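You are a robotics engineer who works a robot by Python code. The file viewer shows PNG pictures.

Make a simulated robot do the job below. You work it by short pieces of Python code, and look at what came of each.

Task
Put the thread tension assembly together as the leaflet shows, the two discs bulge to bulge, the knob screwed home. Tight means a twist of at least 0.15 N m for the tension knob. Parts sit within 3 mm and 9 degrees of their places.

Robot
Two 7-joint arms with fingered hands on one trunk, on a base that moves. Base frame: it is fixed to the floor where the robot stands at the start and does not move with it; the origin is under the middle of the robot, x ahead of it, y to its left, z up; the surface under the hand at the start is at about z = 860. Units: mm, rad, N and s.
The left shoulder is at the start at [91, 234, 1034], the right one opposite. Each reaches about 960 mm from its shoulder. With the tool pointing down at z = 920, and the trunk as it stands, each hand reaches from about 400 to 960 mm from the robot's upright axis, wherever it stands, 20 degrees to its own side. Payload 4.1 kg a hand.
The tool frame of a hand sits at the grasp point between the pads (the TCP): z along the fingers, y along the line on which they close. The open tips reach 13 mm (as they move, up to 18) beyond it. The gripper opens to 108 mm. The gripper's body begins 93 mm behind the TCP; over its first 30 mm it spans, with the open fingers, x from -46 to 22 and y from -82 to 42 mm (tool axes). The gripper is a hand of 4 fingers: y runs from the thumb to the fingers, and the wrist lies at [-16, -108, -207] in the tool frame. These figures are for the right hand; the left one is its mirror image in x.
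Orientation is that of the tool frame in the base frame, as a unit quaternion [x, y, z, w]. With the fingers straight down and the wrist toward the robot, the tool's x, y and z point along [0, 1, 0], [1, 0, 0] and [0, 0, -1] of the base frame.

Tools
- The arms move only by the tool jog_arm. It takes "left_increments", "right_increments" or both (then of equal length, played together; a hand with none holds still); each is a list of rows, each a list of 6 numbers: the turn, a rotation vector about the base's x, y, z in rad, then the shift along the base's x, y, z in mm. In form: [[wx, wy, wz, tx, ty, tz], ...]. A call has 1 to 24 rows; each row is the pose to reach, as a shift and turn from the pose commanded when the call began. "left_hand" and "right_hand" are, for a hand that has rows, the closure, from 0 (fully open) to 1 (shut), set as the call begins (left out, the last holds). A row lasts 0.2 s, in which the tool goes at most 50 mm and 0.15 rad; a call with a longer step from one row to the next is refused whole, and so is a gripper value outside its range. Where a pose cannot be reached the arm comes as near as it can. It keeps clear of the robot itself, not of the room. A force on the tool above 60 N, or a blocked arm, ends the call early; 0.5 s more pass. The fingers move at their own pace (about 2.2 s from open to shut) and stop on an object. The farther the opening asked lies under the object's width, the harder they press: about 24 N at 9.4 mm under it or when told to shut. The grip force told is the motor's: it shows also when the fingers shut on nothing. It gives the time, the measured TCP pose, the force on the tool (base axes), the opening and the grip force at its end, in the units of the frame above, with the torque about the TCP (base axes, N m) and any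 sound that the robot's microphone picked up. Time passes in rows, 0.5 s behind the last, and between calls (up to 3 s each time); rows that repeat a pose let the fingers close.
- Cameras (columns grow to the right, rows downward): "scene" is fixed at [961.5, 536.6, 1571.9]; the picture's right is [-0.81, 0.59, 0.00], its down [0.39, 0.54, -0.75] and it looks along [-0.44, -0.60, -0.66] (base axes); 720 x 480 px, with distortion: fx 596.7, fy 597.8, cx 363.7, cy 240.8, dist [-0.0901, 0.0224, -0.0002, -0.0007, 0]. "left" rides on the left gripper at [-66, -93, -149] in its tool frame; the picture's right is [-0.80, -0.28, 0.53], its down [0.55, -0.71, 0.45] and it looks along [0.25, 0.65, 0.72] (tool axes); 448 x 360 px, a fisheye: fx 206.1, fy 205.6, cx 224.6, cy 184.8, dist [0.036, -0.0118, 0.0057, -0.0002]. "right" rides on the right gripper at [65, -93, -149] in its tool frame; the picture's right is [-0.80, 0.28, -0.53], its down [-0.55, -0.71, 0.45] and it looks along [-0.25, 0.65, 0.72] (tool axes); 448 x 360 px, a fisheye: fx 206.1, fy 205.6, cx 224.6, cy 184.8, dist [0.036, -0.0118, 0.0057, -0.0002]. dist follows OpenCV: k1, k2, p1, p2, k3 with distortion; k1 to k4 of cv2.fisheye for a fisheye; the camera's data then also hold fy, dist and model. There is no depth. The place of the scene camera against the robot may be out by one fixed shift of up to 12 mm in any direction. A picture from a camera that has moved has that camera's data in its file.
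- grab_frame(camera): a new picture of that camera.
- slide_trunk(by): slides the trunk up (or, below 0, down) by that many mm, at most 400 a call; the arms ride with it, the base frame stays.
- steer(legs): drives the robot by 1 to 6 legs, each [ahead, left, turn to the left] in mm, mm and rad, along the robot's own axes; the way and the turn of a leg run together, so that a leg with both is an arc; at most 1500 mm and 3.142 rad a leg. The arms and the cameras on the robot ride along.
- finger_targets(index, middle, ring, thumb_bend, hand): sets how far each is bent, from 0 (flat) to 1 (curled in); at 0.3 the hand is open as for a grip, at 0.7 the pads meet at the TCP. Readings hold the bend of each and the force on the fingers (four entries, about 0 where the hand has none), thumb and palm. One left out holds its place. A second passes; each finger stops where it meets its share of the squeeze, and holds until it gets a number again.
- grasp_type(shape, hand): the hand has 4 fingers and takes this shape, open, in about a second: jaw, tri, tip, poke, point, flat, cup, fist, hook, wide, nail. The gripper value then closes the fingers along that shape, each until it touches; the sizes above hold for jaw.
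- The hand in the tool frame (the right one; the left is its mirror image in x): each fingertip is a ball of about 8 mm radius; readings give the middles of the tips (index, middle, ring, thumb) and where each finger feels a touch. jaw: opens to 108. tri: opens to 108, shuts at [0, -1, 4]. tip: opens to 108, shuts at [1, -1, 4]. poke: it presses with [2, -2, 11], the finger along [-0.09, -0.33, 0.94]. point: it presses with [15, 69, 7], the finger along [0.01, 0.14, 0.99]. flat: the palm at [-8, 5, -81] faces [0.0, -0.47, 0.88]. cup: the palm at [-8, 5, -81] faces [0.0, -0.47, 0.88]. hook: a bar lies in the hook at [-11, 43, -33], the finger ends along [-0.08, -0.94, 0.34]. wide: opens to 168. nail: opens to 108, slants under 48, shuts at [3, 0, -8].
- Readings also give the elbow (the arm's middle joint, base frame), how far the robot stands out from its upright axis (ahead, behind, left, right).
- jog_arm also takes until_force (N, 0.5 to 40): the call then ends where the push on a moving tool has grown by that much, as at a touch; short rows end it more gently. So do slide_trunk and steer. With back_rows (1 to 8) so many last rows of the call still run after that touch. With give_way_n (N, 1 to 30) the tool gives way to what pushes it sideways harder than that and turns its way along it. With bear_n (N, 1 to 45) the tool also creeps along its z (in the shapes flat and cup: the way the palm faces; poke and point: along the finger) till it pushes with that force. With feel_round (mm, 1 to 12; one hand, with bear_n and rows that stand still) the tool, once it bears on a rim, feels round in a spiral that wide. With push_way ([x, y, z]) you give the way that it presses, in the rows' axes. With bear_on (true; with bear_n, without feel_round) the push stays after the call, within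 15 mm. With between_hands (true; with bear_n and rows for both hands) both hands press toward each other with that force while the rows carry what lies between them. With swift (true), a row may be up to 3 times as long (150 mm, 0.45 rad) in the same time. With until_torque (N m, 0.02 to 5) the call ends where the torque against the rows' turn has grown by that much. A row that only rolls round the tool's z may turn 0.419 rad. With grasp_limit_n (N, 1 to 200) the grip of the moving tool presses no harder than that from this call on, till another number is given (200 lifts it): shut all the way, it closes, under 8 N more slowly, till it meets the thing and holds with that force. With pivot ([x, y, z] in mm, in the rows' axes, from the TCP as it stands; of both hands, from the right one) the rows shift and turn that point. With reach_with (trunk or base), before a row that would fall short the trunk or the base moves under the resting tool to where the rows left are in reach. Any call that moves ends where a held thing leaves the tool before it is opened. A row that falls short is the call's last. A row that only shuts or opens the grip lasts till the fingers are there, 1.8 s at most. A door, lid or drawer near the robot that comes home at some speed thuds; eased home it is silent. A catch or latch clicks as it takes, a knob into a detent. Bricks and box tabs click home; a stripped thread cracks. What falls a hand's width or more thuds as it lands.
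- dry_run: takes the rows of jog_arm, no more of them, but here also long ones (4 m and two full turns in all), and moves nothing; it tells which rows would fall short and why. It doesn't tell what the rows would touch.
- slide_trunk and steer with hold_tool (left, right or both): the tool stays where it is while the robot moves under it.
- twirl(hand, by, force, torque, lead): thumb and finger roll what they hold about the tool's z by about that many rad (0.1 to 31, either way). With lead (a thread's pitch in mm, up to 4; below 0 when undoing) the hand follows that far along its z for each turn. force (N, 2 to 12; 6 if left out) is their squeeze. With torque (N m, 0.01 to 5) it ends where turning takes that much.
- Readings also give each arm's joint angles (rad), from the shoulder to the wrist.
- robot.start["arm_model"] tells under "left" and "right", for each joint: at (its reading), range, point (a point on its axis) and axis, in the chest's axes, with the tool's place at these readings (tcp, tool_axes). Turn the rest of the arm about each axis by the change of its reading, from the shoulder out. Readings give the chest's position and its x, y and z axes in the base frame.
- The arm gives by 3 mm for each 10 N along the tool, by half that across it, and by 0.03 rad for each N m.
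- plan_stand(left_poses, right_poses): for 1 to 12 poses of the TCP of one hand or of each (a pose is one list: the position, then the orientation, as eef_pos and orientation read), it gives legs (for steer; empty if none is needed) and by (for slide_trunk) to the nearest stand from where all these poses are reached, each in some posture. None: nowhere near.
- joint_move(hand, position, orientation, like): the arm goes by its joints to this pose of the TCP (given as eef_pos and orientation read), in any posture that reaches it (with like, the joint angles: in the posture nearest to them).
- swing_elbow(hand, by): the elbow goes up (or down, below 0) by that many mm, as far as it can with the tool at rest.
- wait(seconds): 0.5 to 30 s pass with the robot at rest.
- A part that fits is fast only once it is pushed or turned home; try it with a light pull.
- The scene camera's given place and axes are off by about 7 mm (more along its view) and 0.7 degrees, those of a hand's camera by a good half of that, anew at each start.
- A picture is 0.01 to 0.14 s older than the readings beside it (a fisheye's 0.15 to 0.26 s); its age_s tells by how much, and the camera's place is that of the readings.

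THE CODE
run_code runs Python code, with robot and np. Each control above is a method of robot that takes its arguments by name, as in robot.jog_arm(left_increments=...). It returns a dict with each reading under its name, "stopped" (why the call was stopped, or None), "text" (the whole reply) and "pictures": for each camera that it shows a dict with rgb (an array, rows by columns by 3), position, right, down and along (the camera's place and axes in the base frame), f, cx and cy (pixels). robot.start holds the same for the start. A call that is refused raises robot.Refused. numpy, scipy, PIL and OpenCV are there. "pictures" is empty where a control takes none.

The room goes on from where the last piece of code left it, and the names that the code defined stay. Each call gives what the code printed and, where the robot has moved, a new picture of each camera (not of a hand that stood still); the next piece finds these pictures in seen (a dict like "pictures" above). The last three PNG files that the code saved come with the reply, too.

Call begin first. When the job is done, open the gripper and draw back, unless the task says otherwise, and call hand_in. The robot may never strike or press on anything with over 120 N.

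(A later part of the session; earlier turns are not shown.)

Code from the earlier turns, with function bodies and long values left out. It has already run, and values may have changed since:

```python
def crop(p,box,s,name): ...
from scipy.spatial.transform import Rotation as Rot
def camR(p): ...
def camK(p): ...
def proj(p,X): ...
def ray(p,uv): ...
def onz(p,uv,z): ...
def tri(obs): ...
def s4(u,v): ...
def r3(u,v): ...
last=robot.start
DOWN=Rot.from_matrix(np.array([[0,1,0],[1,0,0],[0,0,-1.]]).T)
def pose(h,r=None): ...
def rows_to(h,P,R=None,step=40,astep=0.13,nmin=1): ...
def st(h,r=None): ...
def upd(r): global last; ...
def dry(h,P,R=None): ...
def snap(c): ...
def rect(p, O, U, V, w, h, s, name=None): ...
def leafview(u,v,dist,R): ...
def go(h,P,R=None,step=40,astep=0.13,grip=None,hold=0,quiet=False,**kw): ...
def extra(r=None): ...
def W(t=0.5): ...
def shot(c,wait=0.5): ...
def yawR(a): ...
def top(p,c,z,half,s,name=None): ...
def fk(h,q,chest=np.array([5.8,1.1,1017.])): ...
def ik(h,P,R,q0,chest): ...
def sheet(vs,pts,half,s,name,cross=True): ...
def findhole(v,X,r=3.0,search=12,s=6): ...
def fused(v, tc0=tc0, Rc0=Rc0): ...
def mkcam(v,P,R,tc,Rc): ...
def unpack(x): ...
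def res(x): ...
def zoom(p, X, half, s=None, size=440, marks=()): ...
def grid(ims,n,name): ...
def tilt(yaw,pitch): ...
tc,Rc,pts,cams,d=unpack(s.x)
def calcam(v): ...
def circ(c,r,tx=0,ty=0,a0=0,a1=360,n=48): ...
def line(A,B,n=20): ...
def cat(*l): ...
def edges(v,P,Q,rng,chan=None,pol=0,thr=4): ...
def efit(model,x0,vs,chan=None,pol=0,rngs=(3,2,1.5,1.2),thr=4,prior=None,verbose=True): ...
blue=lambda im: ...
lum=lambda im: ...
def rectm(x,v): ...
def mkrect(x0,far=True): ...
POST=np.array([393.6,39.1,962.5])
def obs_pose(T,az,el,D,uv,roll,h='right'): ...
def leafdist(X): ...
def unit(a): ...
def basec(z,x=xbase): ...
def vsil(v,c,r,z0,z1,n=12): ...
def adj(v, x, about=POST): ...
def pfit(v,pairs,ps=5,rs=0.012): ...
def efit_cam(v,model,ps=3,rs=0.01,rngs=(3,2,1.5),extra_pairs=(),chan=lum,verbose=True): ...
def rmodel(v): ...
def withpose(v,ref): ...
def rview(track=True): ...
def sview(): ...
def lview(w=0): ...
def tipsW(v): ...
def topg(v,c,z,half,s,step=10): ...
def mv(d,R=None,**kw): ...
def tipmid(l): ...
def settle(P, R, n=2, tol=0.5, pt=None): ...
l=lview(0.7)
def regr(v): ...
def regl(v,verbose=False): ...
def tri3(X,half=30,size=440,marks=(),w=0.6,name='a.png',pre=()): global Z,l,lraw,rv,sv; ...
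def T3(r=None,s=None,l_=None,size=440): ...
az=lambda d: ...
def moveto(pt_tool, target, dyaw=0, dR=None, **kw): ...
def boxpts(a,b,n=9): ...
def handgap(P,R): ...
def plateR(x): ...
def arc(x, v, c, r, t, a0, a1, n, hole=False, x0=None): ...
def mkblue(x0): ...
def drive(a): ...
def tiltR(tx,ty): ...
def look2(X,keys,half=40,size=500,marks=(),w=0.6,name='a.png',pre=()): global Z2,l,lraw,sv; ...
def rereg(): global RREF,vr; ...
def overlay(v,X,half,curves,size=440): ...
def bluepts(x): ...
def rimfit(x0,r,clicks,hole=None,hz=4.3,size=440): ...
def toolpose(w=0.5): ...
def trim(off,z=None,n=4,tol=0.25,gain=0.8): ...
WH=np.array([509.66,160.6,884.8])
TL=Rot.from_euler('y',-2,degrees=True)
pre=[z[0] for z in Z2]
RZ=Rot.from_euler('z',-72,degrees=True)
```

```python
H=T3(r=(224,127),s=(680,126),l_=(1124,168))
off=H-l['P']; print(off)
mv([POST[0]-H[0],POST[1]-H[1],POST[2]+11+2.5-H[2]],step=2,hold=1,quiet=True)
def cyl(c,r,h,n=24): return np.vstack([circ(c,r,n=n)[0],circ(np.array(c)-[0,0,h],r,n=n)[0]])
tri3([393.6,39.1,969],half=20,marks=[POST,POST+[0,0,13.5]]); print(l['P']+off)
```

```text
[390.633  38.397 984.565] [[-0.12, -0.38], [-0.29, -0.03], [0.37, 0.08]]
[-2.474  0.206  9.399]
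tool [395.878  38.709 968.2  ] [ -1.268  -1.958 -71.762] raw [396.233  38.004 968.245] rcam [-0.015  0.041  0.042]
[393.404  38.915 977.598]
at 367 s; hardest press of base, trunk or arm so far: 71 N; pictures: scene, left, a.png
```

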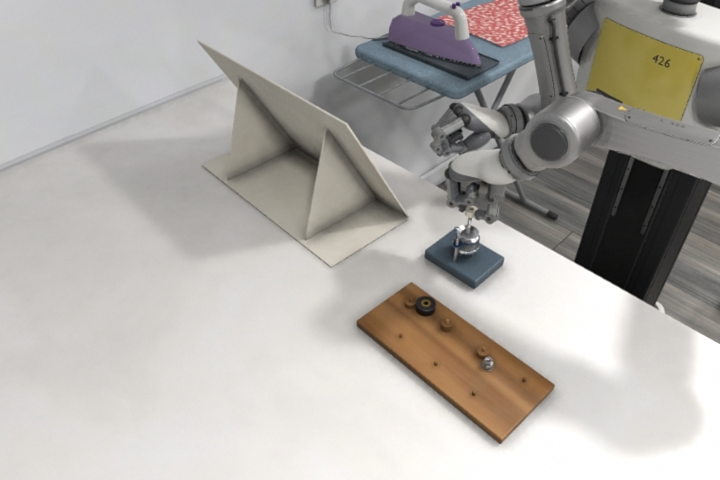

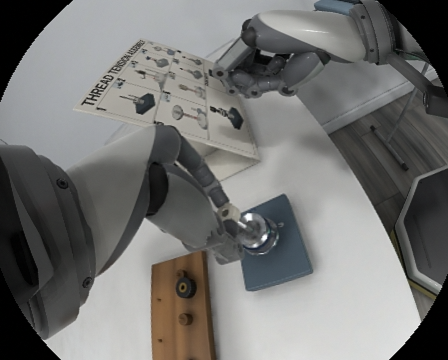

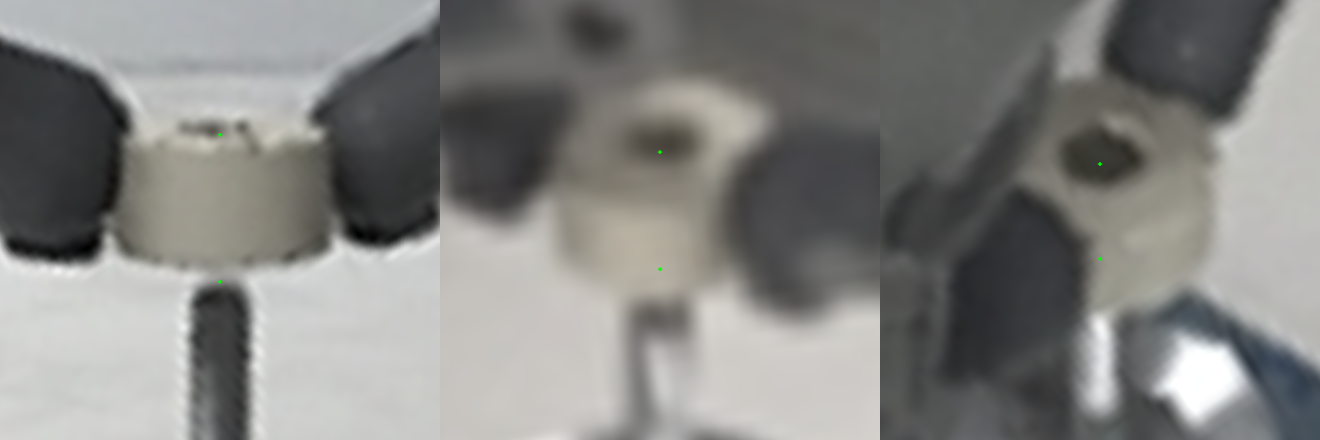

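```python
mv([0.35,0.15,-1.2],hold=1,quiet=True)
mv([0,0,-10],step=0.5,until_force=1.8)
tri3([393.6,39.1,962],half=22,marks=[POST]); print(l['P']+off); st('left')
```

```text
left t 371.9 p [396.6  38.5 956.5] rv [ -1.3  -2.  -71.9] F [0.3, -0.1, 0.1] T [0.01, 0.03, 0.02] open 15.2 gf 3.1 ff [3.1, 0.0, 0.1, 0.0, 3.1, 0.0] stop None
tool [397.176  39.429 956.702] [ -1.301  -1.986 -71.764] raw [396.864  38.749 956.711] rcam [-0.049  0.158  0.07 ]
[394.702  39.635 966.101]
left t 372.5 p [396.5  38.4 956.6] rv [ -1.3  -2.  -71.9] F [-0.1, 0.5, -0.4] T [0.02, 0.01, -0.01] open 15.9 gf 3.1 ff [2.9, 0.1, 0.0, 0.1, 2.9, 0.0] stop None
at 373 s; hardest press of base, trunk or arm so far: 71 N; pictures: scene, left, a.png
```

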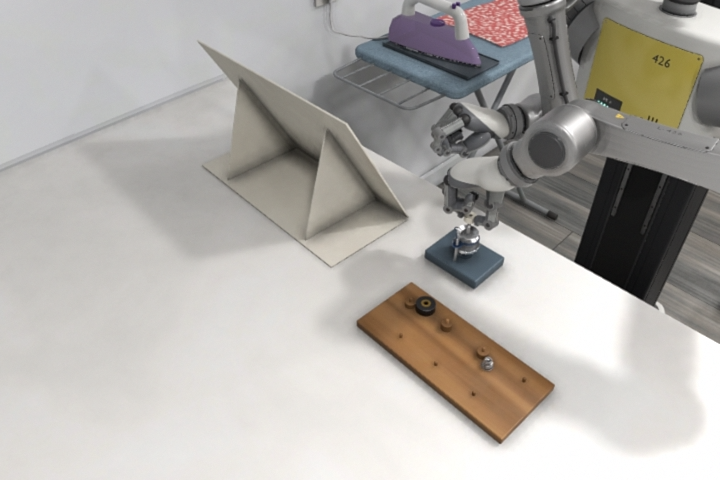

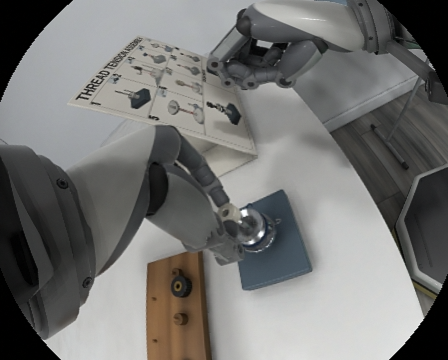

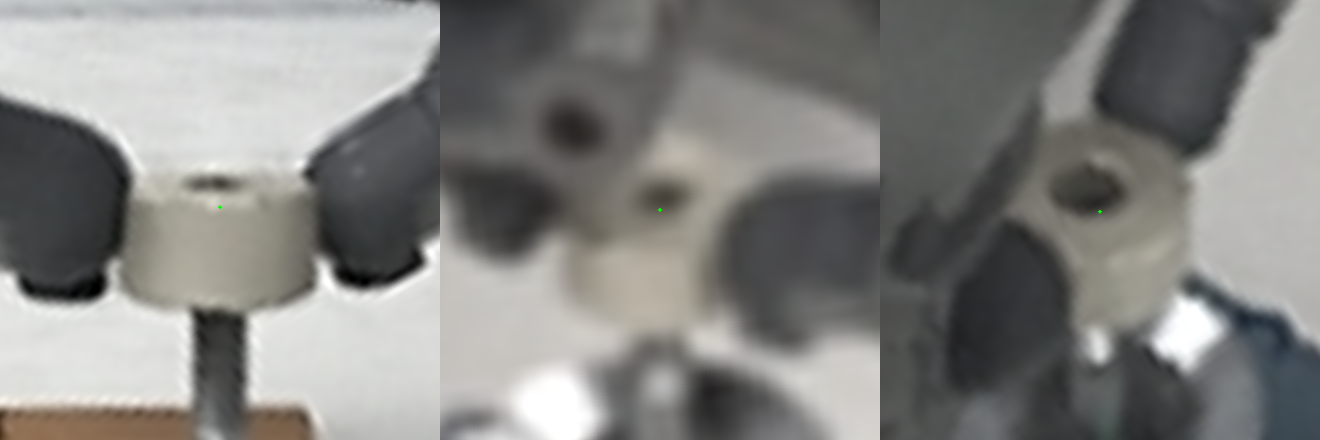

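```python
mv([-0.3,0,-22],step=1.5,until_force=2.5)
if not last['stopped']: mv([0,0,-10],step=0.6,until_force=1.8)
tri3([393.6,39.1,932],half=32); print(l['P']+off); st('left'); pre=[z[0] for z in Z]
mv([0,0,2],grip=0.74,hold=6)
mv([0,0,60],step=10,quiet=True)
tri3([393.6,39.1,932],half=32,pre=pre)
```

```text
left t 376.0 p [396.8  39.1 935.1] rv [ -1.4  -1.9 -71.9] F [0.2, -0.4, -0.2] T [0.01, 0.04, 0.01] open 15.3 gf 3.1 ff [2.8, 0.0, 0.0, 0.0, 2.7, 0.1] stop None
left t 378.6 p [396.8  39.9 929.9] rv [ -1.4  -1.9 -71.9] F [-0.4, 0.0, 0.3] T [0.04, 0.03, -0.01] open 13.2 gf 3.3 ff [2.0, 0.0, 0.0, 0.0, 2.1, 0.0] stop stopped in row 10 (left hand): the force on the tool changed by as much as was asked; the commanded pose now lies on the row's line, as far along as the tool got
tool [395.601  39.027 930.179] [ -1.297  -2.001 -71.988] raw [396.64   39.578 929.855] rcam [-0.24  -0.653  0.319]
[393.127  39.233 939.577]
left t 379.2 p [396.8  39.9 929.9] rv [ -1.3  -2.  -71.9] F [-0.7, -0.1, 0.0] T [0.0, 0.0, -0.03] open 12.7 gf 3.3 ff [2.3, 0.0, 0.1, 0.1, 2.3, 0.1] stop None
left t 380.7 p [397.3  39.4 932.3] rv [ -1.3  -2.  -71.9] F [1.0, -0.7, 0.2] T [0.02, -0.02, 0.0] open 28.2 gf 0.0 ff [0.0, 0.0, 0.0, 0.0, 0.0, 0.0] stop None
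tool [396.475  37.854 992.191] [ -1.313  -1.94  -71.931] raw [397.028  37.662 992.382] rcam [ 0.115  0.043 -0.032]
at 383 s; hardest press of base, trunk or arm so far: 71 N; pictures: scene, left, a.png
```

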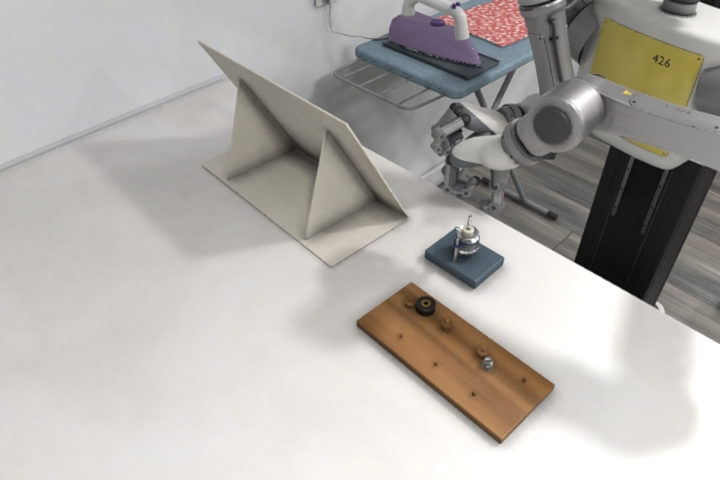

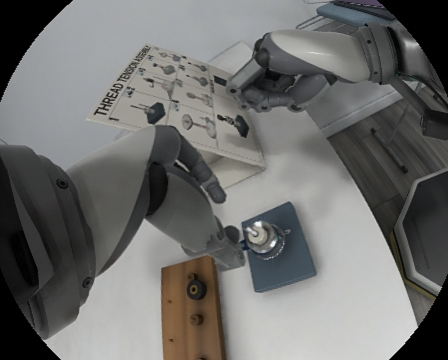

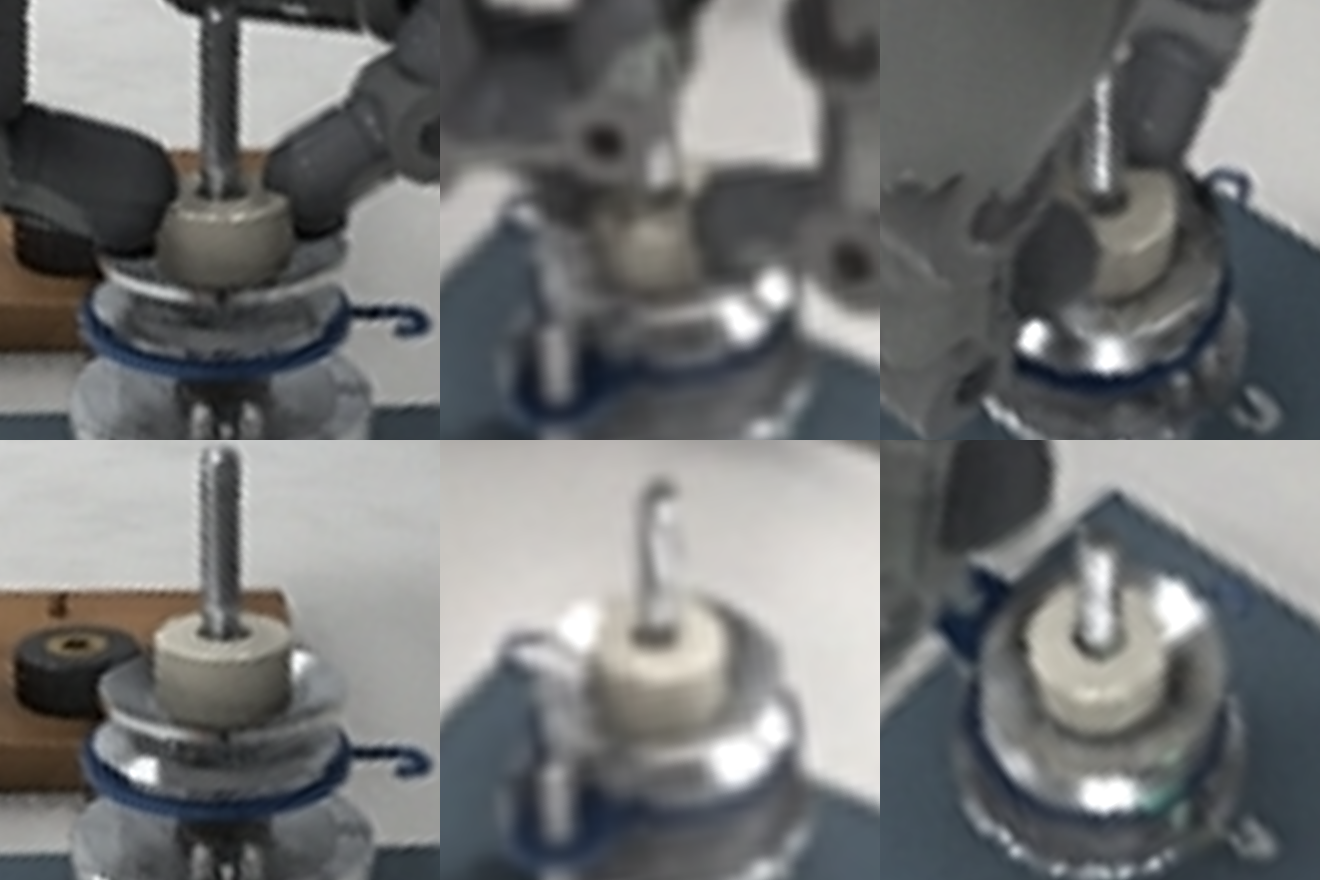

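```python
o=[]
for i in (5,6,7,12):
    X=np.array([527,229,890.]); P,c=findhole(cams[i],X,r=3.3,search=6); o.append((cams[i],proj(cams[i],P)[0])); print(i,P,c)
SP,e=tri(o); print(SP,e); pts['spring']=SP
go('left',[470,150,1000],yawR(-30),quiet=True)
go('left',[SP[0],SP[1],912],Rot.from_euler('z',-25,degrees=True)*TL*DOWN,grip=0.75,hold=2,step=25)
def cone(c,z0=874,r0=8.5,r1=5.5): return list(np.vstack([circ([c[0],c[1],z0],r0,n=16)[0],circ(c,r1,n=12)[0]]))
look2(SP,['knob'],marks=cone(SP))
grid([zoom(cams[i],SP-[0,0,8],22,size=330,marks=cone(SP))[0] for i in (7,12,13,14)],4,'b.png')
```

```text
5 [524.249 228.419 890.   ] 1.0069880169127194
6 [524.528 227.679 890.   ] 0.715829826635933
7 [524.568 227.507 890.   ] 0.8864807181568161
12 [523.209 228.645 890.   ] 0.8601131942652775
[524.493 228.359 887.697] [array([-0.094, -0.473]), array([-0.308,  0.251]), array([-0.42 , -0.001]), array([ 0.367, -0.179])]
left t 386.4 p [521.9 230.2 912.2] rv [ -0.5  -1.6 -25.3] F [0.2, 0.3, 0.4] T [0.0, -0.01, 0.01] open 27.3 gf 0.0 ff [0.0, 0.0, 0.0, 0.1, 0.0, 0.0] stop None
   knob [ 0.1  -0.39  0.  ] 1.05
tool [522.633 229.189 911.854] raw [522.63  228.95  911.984] tips [[-0.7, 21.1, -7.9], [-0.1, -22.4, -8.7]] 
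 [[541.224 219.702 920.369]
 [502.106 238.75  919.897]] open 27.3 F [0.2, 0.0, 0.3] [0.0, 0.0, 0.0, 0.0, 0.0, 0.0]
at 387 s; hardest press of base, trunk or arm so far: 71 N; pictures: scene, left, a.png, b.png
```

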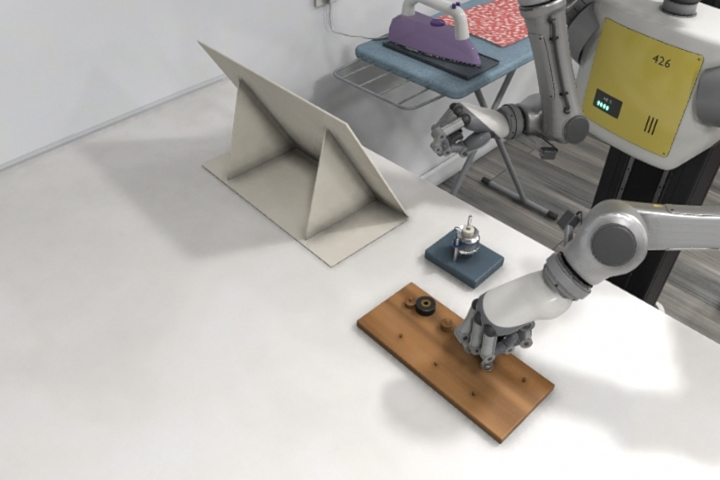

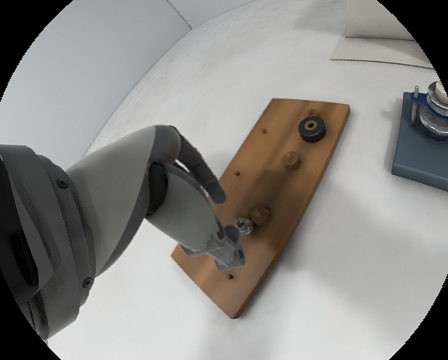

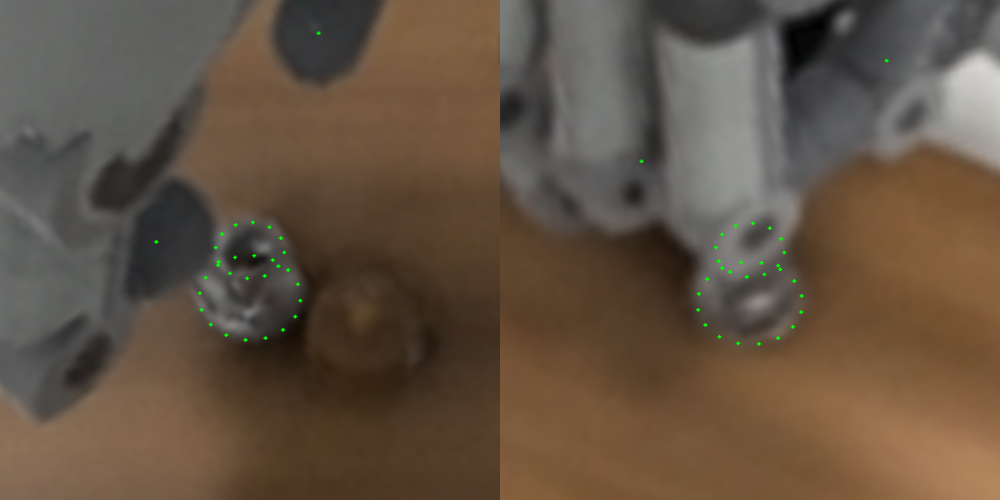

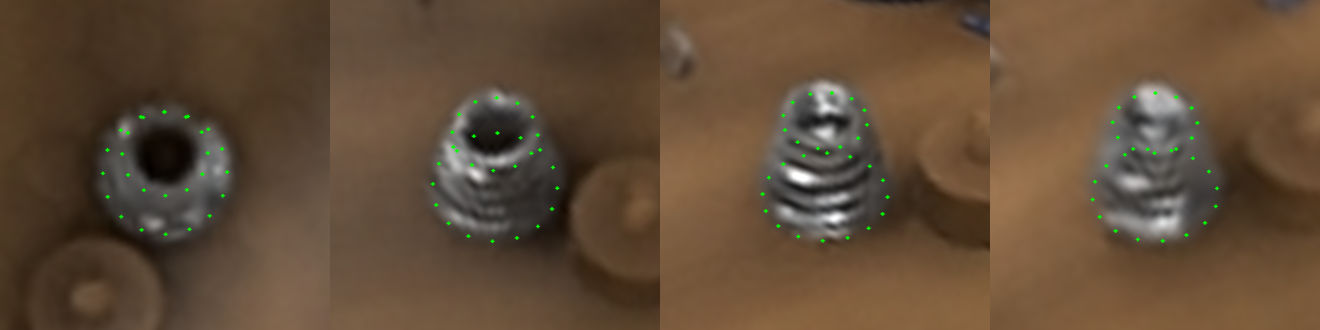

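```python
moveto([-1.8,-0.4,0],[SP[0],SP[1],886],step=5,hold=1,until_force=3)
look2(SP,['knob'],marks=cone(SP+[0,0,1.5],874,9,5.7)); print(l['Rt'].inv().apply(SP-l['P'])); pre=[z[0] for z in Z2]
moveto([-1.8,-0.4,0],[SP[0],SP[1],879],step=2,hold=1,until_force=3)
mv([0,0,-7],step=0.5,until_force=1.8)
look2(SP,['knob'],marks=cone(SP+[0,0,1.5],874,9,5.7),pre=pre); print(l['Rt'].inv().apply(SP-l['P']))
```

```text
move [  2.987   0.629 -25.847]
left t 388.6 p [526.  229.1 886.2] rv [ -0.6  -1.6 -25.3] F [0.2, 1.0, -0.1] T [-0.01, 0.0, -0.03] open 27.3 gf 0.0 ff [0.0, 0.1, 0.0, 0.0, 0.0, 0.1] stop None
   knob [0.34 1.24 0.  ] 1.03
tool [526.713 228.194 885.99 ] raw [527.134 229.188 885.836] tips [[-0.7, 21.1, -7.9], [-0.1, -22.4, -8.7]] 
 [[545.287 218.671 894.5  ]
 [506.205 237.792 894.037]] open 27.3 F [-0.8, 1.1, 0.4] [0.0, 0.0, 0.1, 0.0, 0.0, 0.0]
[-0.803 -2.027 -1.765]
move [-1.09   1.622 -6.983]
left t 390.6 p [526.9 229.9 879.4] rv [ -0.7  -1.6 -25.2] F [0.3, 0.2, -1.0] T [-0.01, 0.01, 0.0] open 27.3 gf 0.0 ff [0.1, 0.0, 0.0, 0.0, 0.0, 0.0] stop None
left t 393.5 p [525.8 229.5 875.5] rv [ -0.6  -1.6 -25.3] F [1.3, -0.2, 1.0] T [-0.01, 0.03, -0.01] open 27.1 gf 0.1 ff [0.0, 0.0, 0.1, 0.0, 1.6, 0.0] stop stopped in row 12 (left hand): the force on the tool changed by as much as was asked; the commanded pose now lies on the row's line, as far along as the tool got
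   knob [0.02 0.45 0.  ] 1.12
tool [525.863 229.286 874.447] raw [525.979 229.582 874.341] tips [[-0.7, 21.1, -7.9], [0.3, -20.6, -8.7]] 
 [[544.451 219.776 882.943]
 [507.162 238.482 882.56 ]] open 27.4 F [0.9, 0.0, 1.8] [0.1, 0.0, 0.0, 0.0, 2.0, 0.0]
[ -1.477  -0.469 -13.263]
at 394 s; hardest press of base, trunk or arm so far: 71 N; pictures: scene, left, a.png
```

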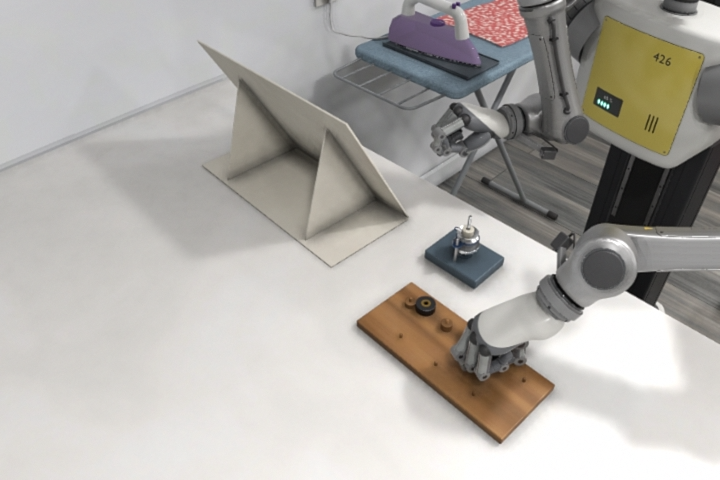

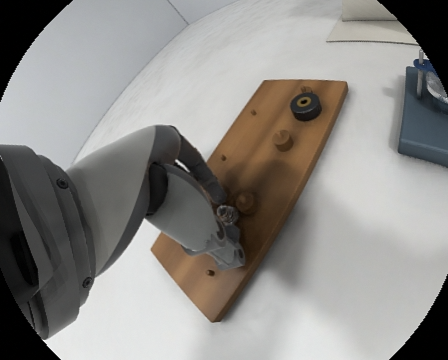

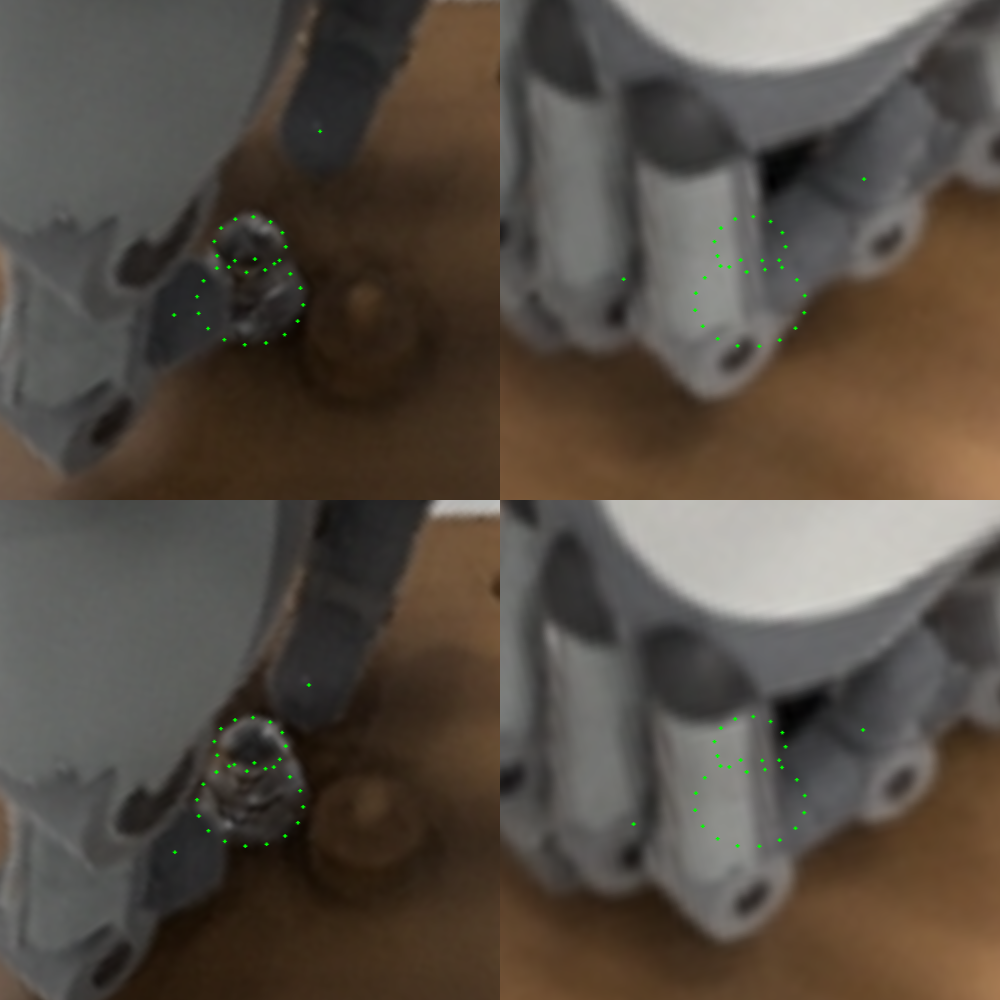

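```python
mv([0,0,0.2],grip=1.0,hold=11,grasp_limit_n=5)
look2(SP,['knob'],marks=cone(SP+[0,0,1.5],874,9,5.7)); pre=[z[0] for z in Z2]
mv([0,0,28],step=4)
look2(SP+[0,0,28],['knob'],pre=pre)
```

```text
left t 397.0 p [524.7 231.7 875. ] rv [ -0.7  -1.6 -25.3] F [0.1, -1.0, 0.3] T [-0.01, 0.0, 0.01] open 11.7 gf 4.5 ff [4.5, 0.1, 0.0, 0.1, 4.2, 0.0] stop None
   knob [-0.09  0.23  0.  ] 1.16
tool [524.865 230.444 874.944] raw [524.864 230.565 874.856] tips [[-1.9, 13.8, -6.2], [-1.7, -13.0, -9.1]] 
 [[536.381 222.957 881.562]
 [512.154 234.59  883.659]] open 11.7 F [-0.5, -0.1, 0.9] [4.5, 0.0, 0.1, 0.0, 4.2, 0.0]
left t 399.5 p [525.3 228.2 903.4] rv [ -0.7  -1.6 -25.2] F [0.0, -0.5, 0.4] T [0.03, -0.03, 0.01] open 12.0 gf 5.2 ff [4.2, 0.0, 0.1, 0.0, 4.2, 0.1] stop None
   knob [-0.03 -0.52  0.  ] 1.04
tool [525.981 228.313 902.4  ] raw [525.867 227.951 902.518] tips [[-3.5, 14.3, -7.9], [-1.7, -13.0, -9.1]] 
 [[537.214 219.15  910.709]
 [513.279 232.451 911.129]] open 12.0 F [-0.6, -0.4, 0.2] [4.2, 0.1, 0.0, 0.1, 4.2, 0.1]
at 400 s; hardest press of base, trunk or arm so far: 71 N; pictures: scene, left, a.png
```

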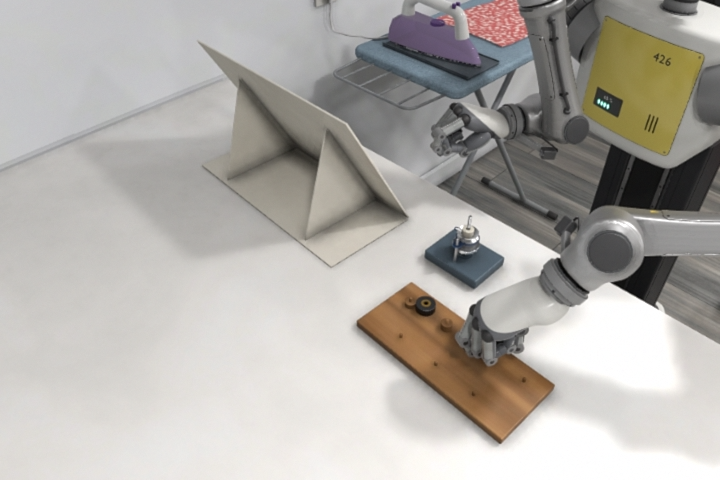

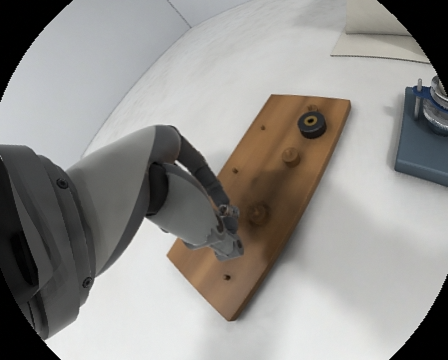

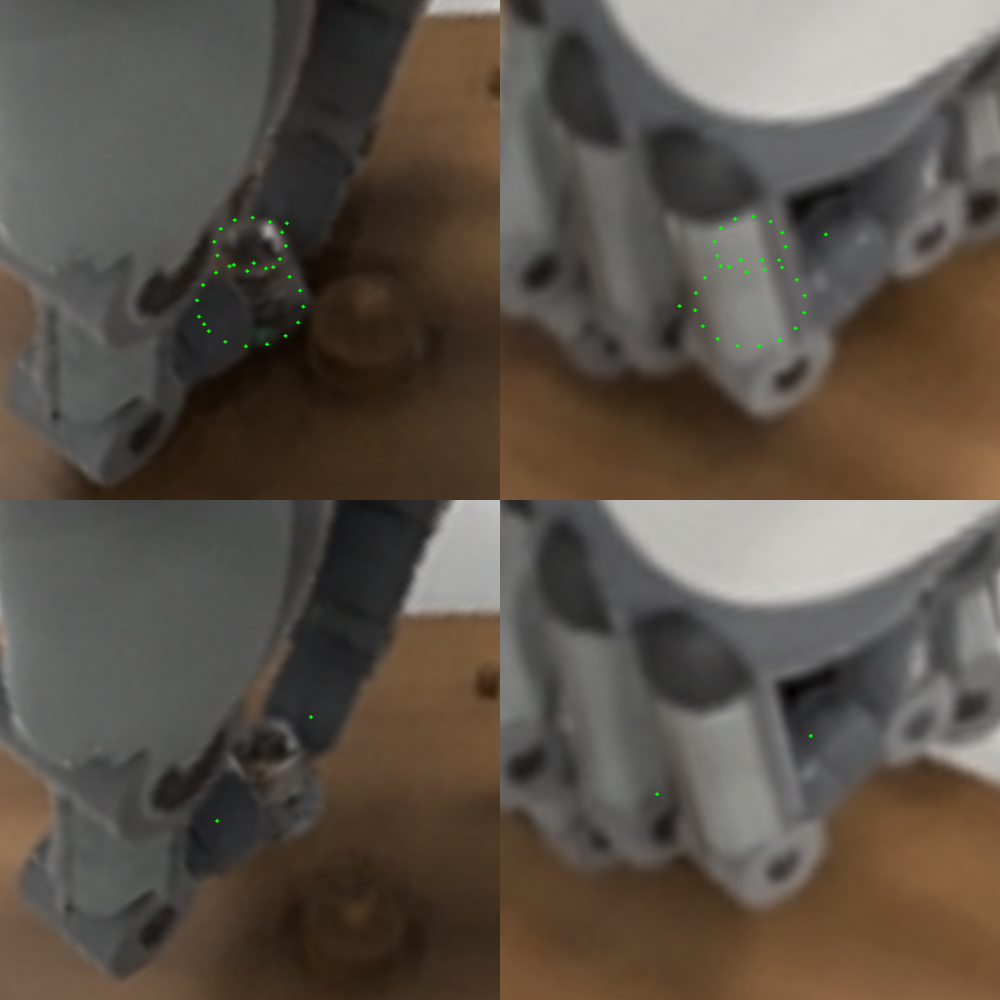

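```python
go('left',[515,215,990],step=15,quiet=True)
go('left',[450,110,990],Rot.from_euler('z',-76,degrees=True)*TL*DOWN,step=18,astep=0.09,quiet=True)
go('left',[396,39,976],step=15,hold=2)
tri3([394,39,976],half=22,marks=[POST]); print(tipsW(l))
```

```text
left t 406.0 p [396.4  39.8 974.9] rv [ -1.2  -1.9 -75.6] F [0.0, 0.1, 0.2] T [-0.04, 0.01, 0.01] open 12.1 gf 4.8 ff [3.9, 0.1, 0.0, 0.1, 4.0, 0.0] stop None
tool [396.246  39.721 975.659] [ -1.283  -1.903 -75.424] raw [396.709  39.353 975.491] rcam [ 0.11  -0.021 -0.063]
[[397.444  25.085 984.897]
 [391.228  52.189 984.266]]
at 407 s; hardest press of base, trunk or arm so far: 71 N; pictures: scene, left, a.png
```

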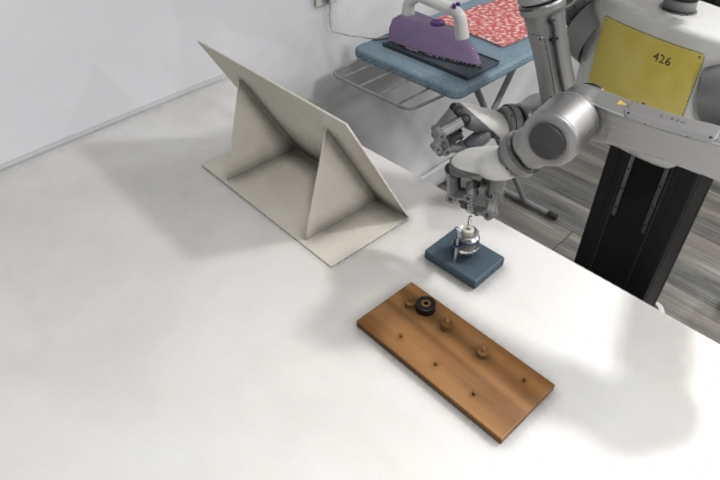

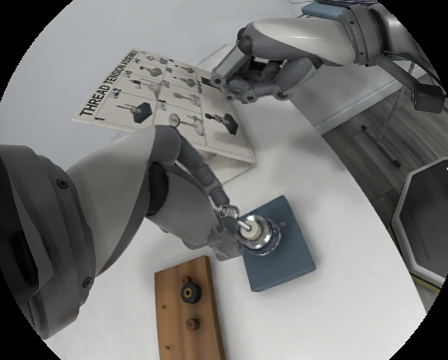

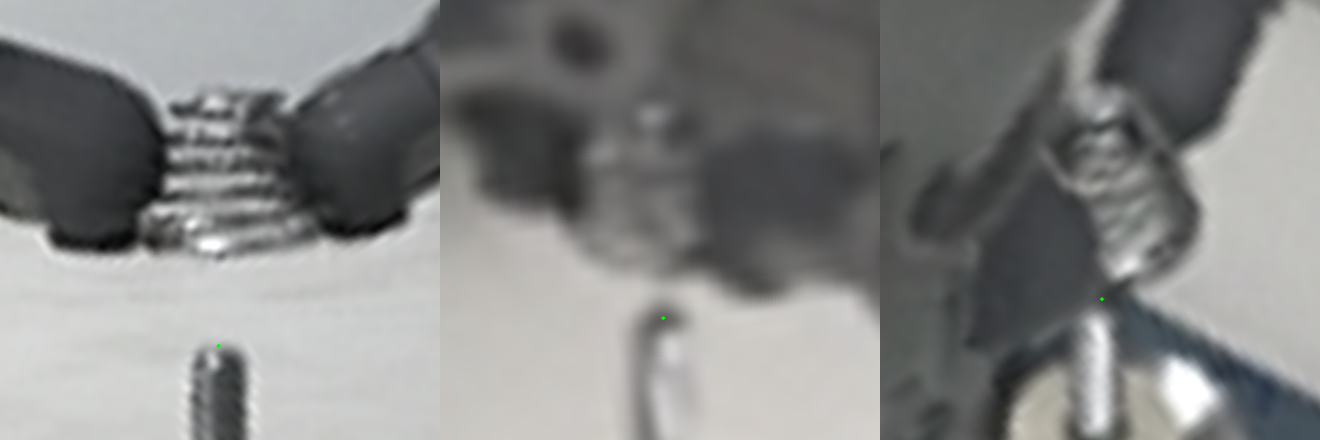

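```python
H=T3(r=(229,98),s=(652,118),l_=(1102,122))
off=H-l['P']; print(off)
mv([POST[0]-H[0],POST[1]-H[1],POST[2]+15.5+2.5-H[2]],step=2,hold=1,quiet=True)
tri3([393.6,39.1,971],half=20,marks=[POST,*cone(POST+[0,0,18],POST[2]+2.5,9,5.7)]); print(l['P']+off)
```

```text
[394.604  38.055 988.512] [[0.32, -0.36], [-0.24, 0.01], [0.48, 0.34]]
[-1.642 -1.666 12.853]
tool [395.549  40.751 968.234] [ -1.241  -1.911 -75.607] raw [396.168  40.835 967.928] rcam [0.045 0.112 0.024]
[393.908  39.085 981.087]
at 408 s; hardest press of base, trunk or arm so far: 71 N; pictures: scene, left, a.png
```

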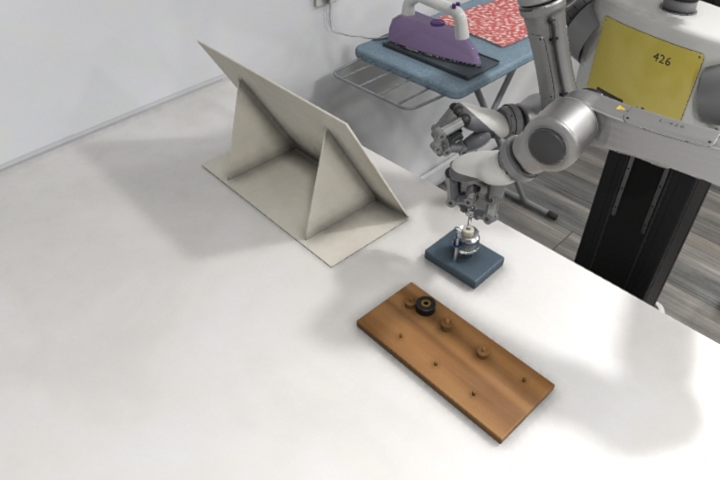

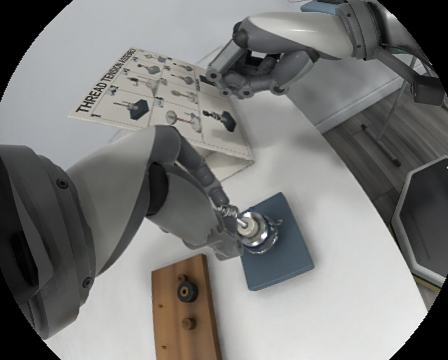

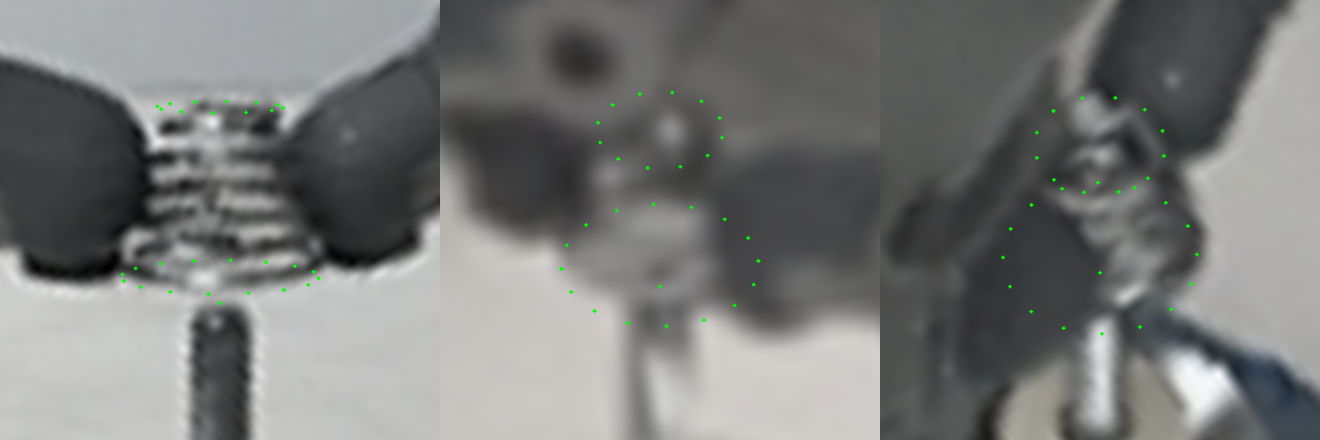

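```python
mv([0.2,0,-1.2],hold=1,quiet=True)
mv([0,0,-12],step=0.55,until_force=1.8)
if not last['stopped']: mv([0,0,-10],step=0.6,until_force=1.8)
tri3([393.6,39.1,955],half=26,marks=[POST]); print(l['P']+off); st('left')
```

```text
left t 414.1 p [395.5  40.9 953.8] rv [ -1.2  -1.9 -75.6] F [1.7, 0.6, -0.3] T [0.02, 0.02, 0.0] open 11.2 gf 5.1 ff [3.6, 0.1, 0.0, 0.1, 3.7, 0.0] stop None
left t 418.0 p [395.4  39.9 945.6] rv [ -1.2  -1.9 -75.6] F [0.5, 0.7, -0.8] T [-0.03, 0.02, 0.02] open 11.3 gf 5.2 ff [3.0, 0.0, 0.1, 0.0, 4.2, 0.0] stop None
tool [394.969  39.912 945.115] [ -1.12   -1.915 -75.646] raw [395.532  39.348 945.288] rcam [-0.086  0.045  0.038]
[393.327  38.246 957.967]
left t 418.6 p [395.4  39.8 945.6] rv [ -1.2  -1.9 -75.6] F [0.7, 1.1, 0.0] T [0.0, 0.01, -0.05] open 11.6 gf 4.5 ff [2.9, 0.0, 0.0, 0.1, 3.9, 0.0] stop None
at 419 s; hardest press of base, trunk or arm so far: 71 N; pictures: scene, left, a.png
```

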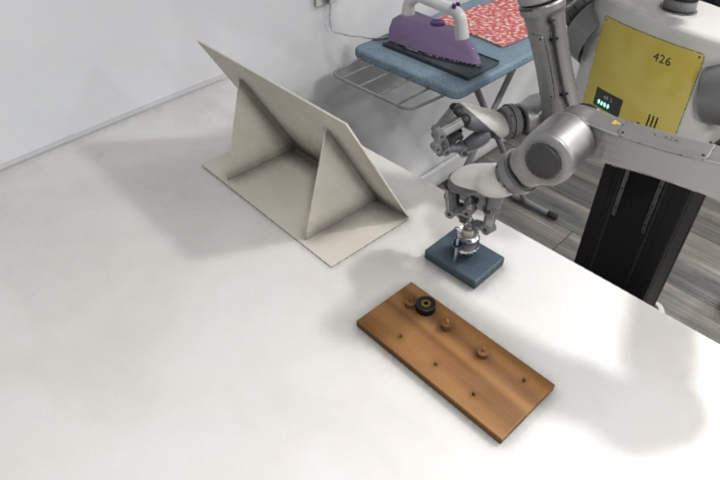

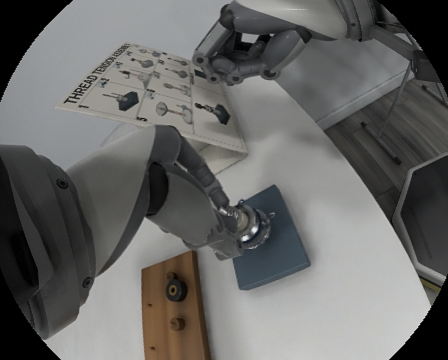

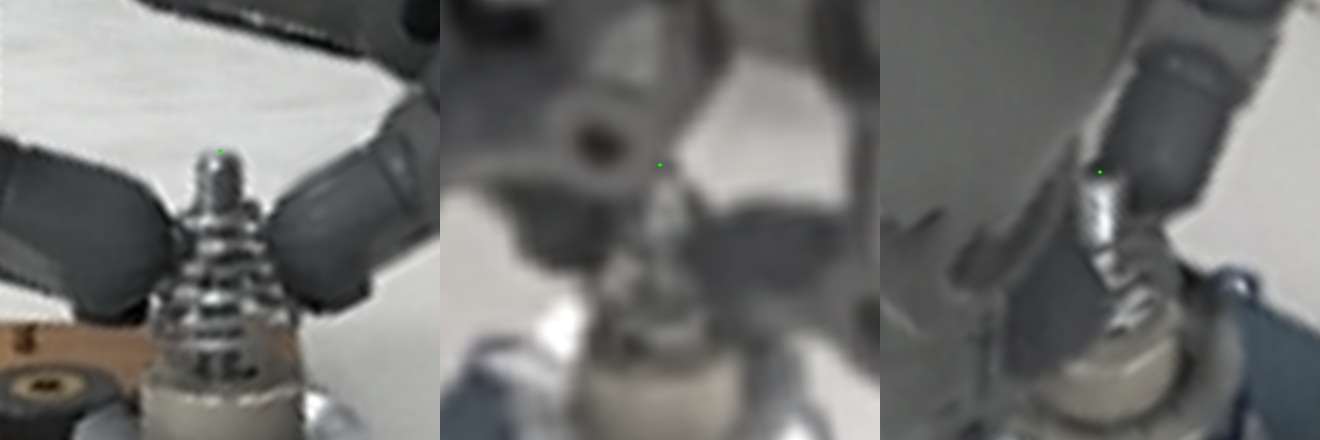

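```python
mv([0.2,0.4,-8],step=0.5,until_force=1.8)
tri3([393.6,39.1,945],half=32); print(l['P']+off); pre=[z[0] for z in Z]
mv([0,0,0.5],grip=0.76,hold=6)
mv([0,0,55],step=10,quiet=True)
tri3([393.6,39.1,940],half=36,pre=pre)
```

```text
left t 421.5 p [396.6  42.  940.9] rv [ -1.2  -1.9 -75.6] F [0.2, 0.7, 1.5] T [0.02, 0.0, 0.0] open 9.5 gf 5.0 ff [4.1, 0.0, 0.0, 0.1, 4.2, 0.0] stop stopped in row 12 (left hand): the force on the tool changed by as much as was asked; the commanded pose now lies on the row's line, as far along as the tool got
tool [395.984  41.097 941.255] [ -1.208  -2.023 -75.578] raw [396.1    41.276 940.532] rcam [-0.436  0.248  0.323]
[394.342  39.431 954.107]
left t 424.4 p [396.4  41.1 941.7] rv [ -1.2  -1.9 -75.6] F [-0.3, 0.3, 0.1] T [0.0, 0.03, -0.04] open 26.2 gf 0.0 ff [0.0, 0.1, 0.1, 0.0, 0.0, 0.0] stop None
tool [394.634  40.229 996.353] [ -1.209  -1.968 -75.571] raw [394.544  40.369 996.156] rcam [-0.233  0.006  0.262]
at 427 s; hardest press of base, trunk or arm so far: 71 N; pictures: scene, left, a.png
```

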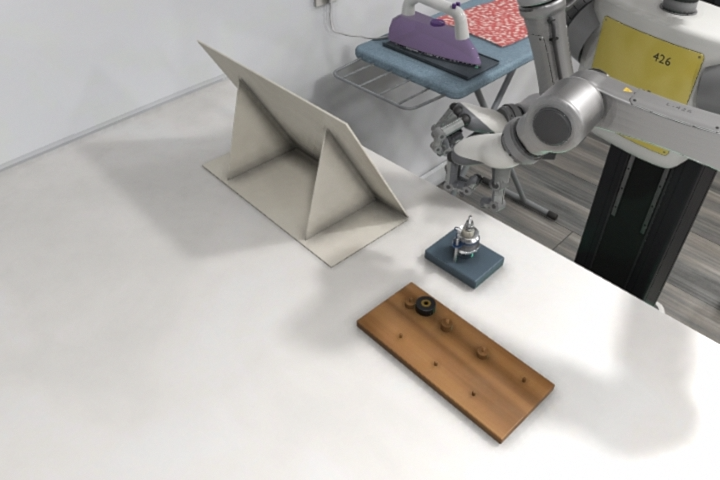

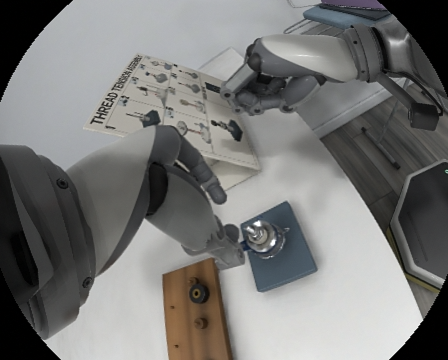

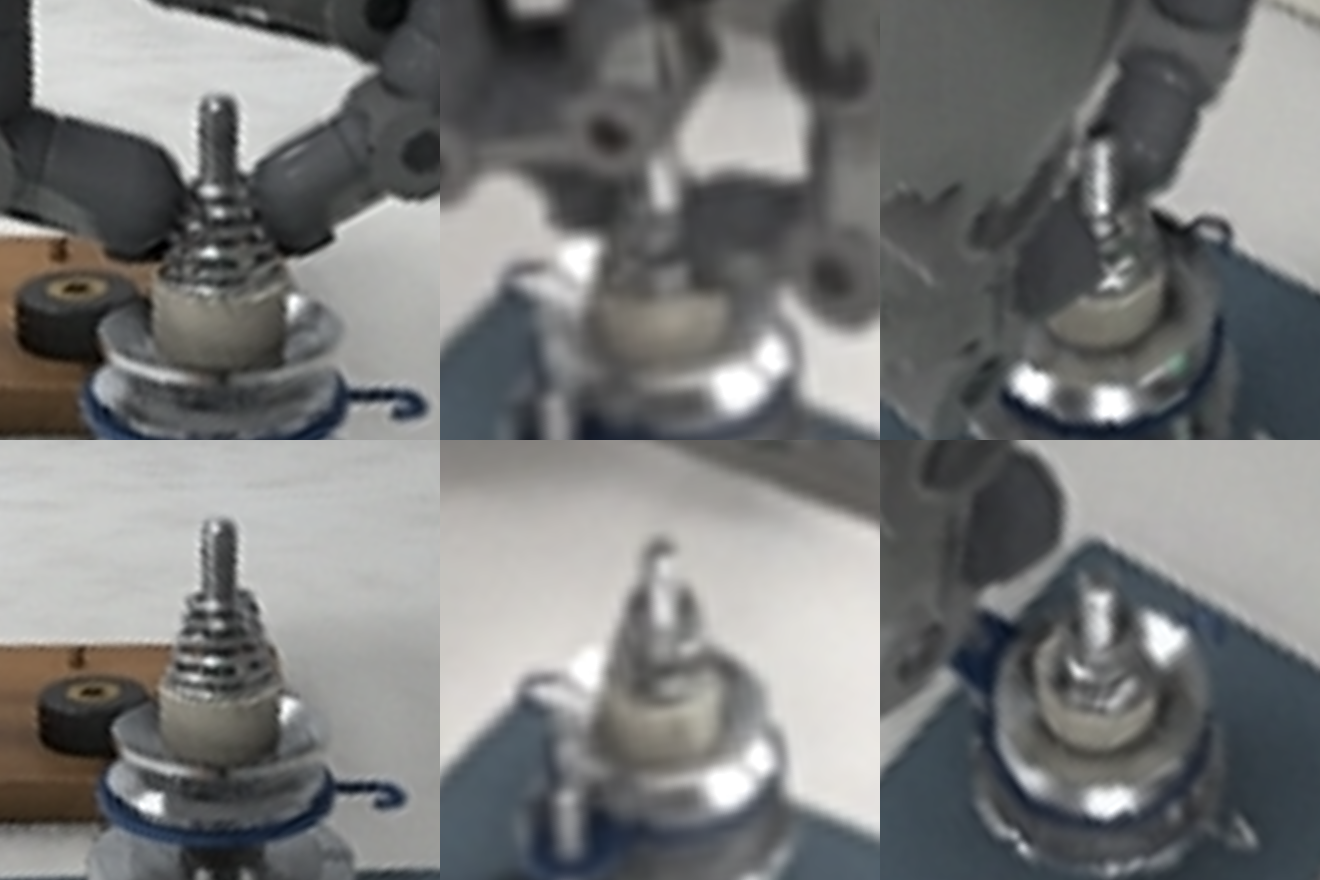

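```python
KN=pts['knob'].copy()
xk=efit(lambda x,v:circ(x[:3],x[3]),[*KN,15],[cams[i] for i in (2,5,8)],chan=lambda im:(im[...,2]-im[...,0])/(im.sum(2)+30)*400,prior=[.3,.3,.3,3])
go('left',[480,80,1000],yawR(-108),quiet=True)
upd(robot.grasp_type(shape='tip',hand='left'))
go('left',[KN[0],KN[1],922],grip=0.62,hold=7,step=25); print(last['left_joint angles'])
look2(KN,['knob'],marks=list(cyl(KN,15,14,16))); pre=[z[0] for z in Z2]
moveto([0.8,-0.3,0],[KN[0],KN[1],896],step=5,hold=1,until_force=3)
look2(KN,['knob'],marks=list(cyl(KN,15,14,16)),pre=pre); print(l['Rt'].inv().apply(KN-l['P']))
```

```text
fit [525.781  91.308 883.537  15.62 ] n 147 mad 0.21
left t 431.4 p [525.1  92.2 921.4] rv [  -0.1   -0.3 -108.1] F [0.0, 0.5, 0.2] T [0.0, -0.01, -0.01] open 42.2 gf 0.0 ff [0.0, 0.1, 0.0, 0.0, 0.0, 0.0] stop None
[1.473, 0.637, -1.098, 1.038, 2.098, -1.461, -1.192]
   knob [ 0.14 -0.23  0.  ] 1.01
tool [524.653  92.089 920.62 ] raw [524.763  91.945 920.73 ] tips [[0.5, 28.1, 4.0], [2.3, -29.2, 3.0]] 
 [[516.434  65.192 916.764]
 [535.876 119.127 917.476]] open 42.2 F [-0.2, -0.5, 0.3] [0.0, 0.0, 0.0, 0.1, 0.1, 0.0]
move [  0.021  -0.023 -24.62 ]
left t 433.8 p [523.8  92.  897.4] rv [  -0.1   -0.3 -108.1] F [-0.8, 0.2, -0.8] T [-0.01, 0.0, -0.01] open 42.2 gf 0.1 ff [0.0, 0.0, 0.1, 0.0, 0.0, 0.0] stop None
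   knob [0.22 0.54 0.  ] 0.88
tool [524.307  91.127 897.019] raw [524.546  91.492 896.815] tips [[0.5, 28.1, 4.0], [2.3, -29.2, 3.0]] 
 [[516.091  64.233 893.138]
 [535.531 118.168 893.9  ]] open 42.2 F [-0.9, 1.4, -0.6] [0.0, 0.1, 0.1, 0.1, 0.0, 0.0]
[ 0.84  -1.344  8.922]
at 434 s; hardest press of base, trunk or arm so far: 71 N; pictures: scene, left, a.png
```

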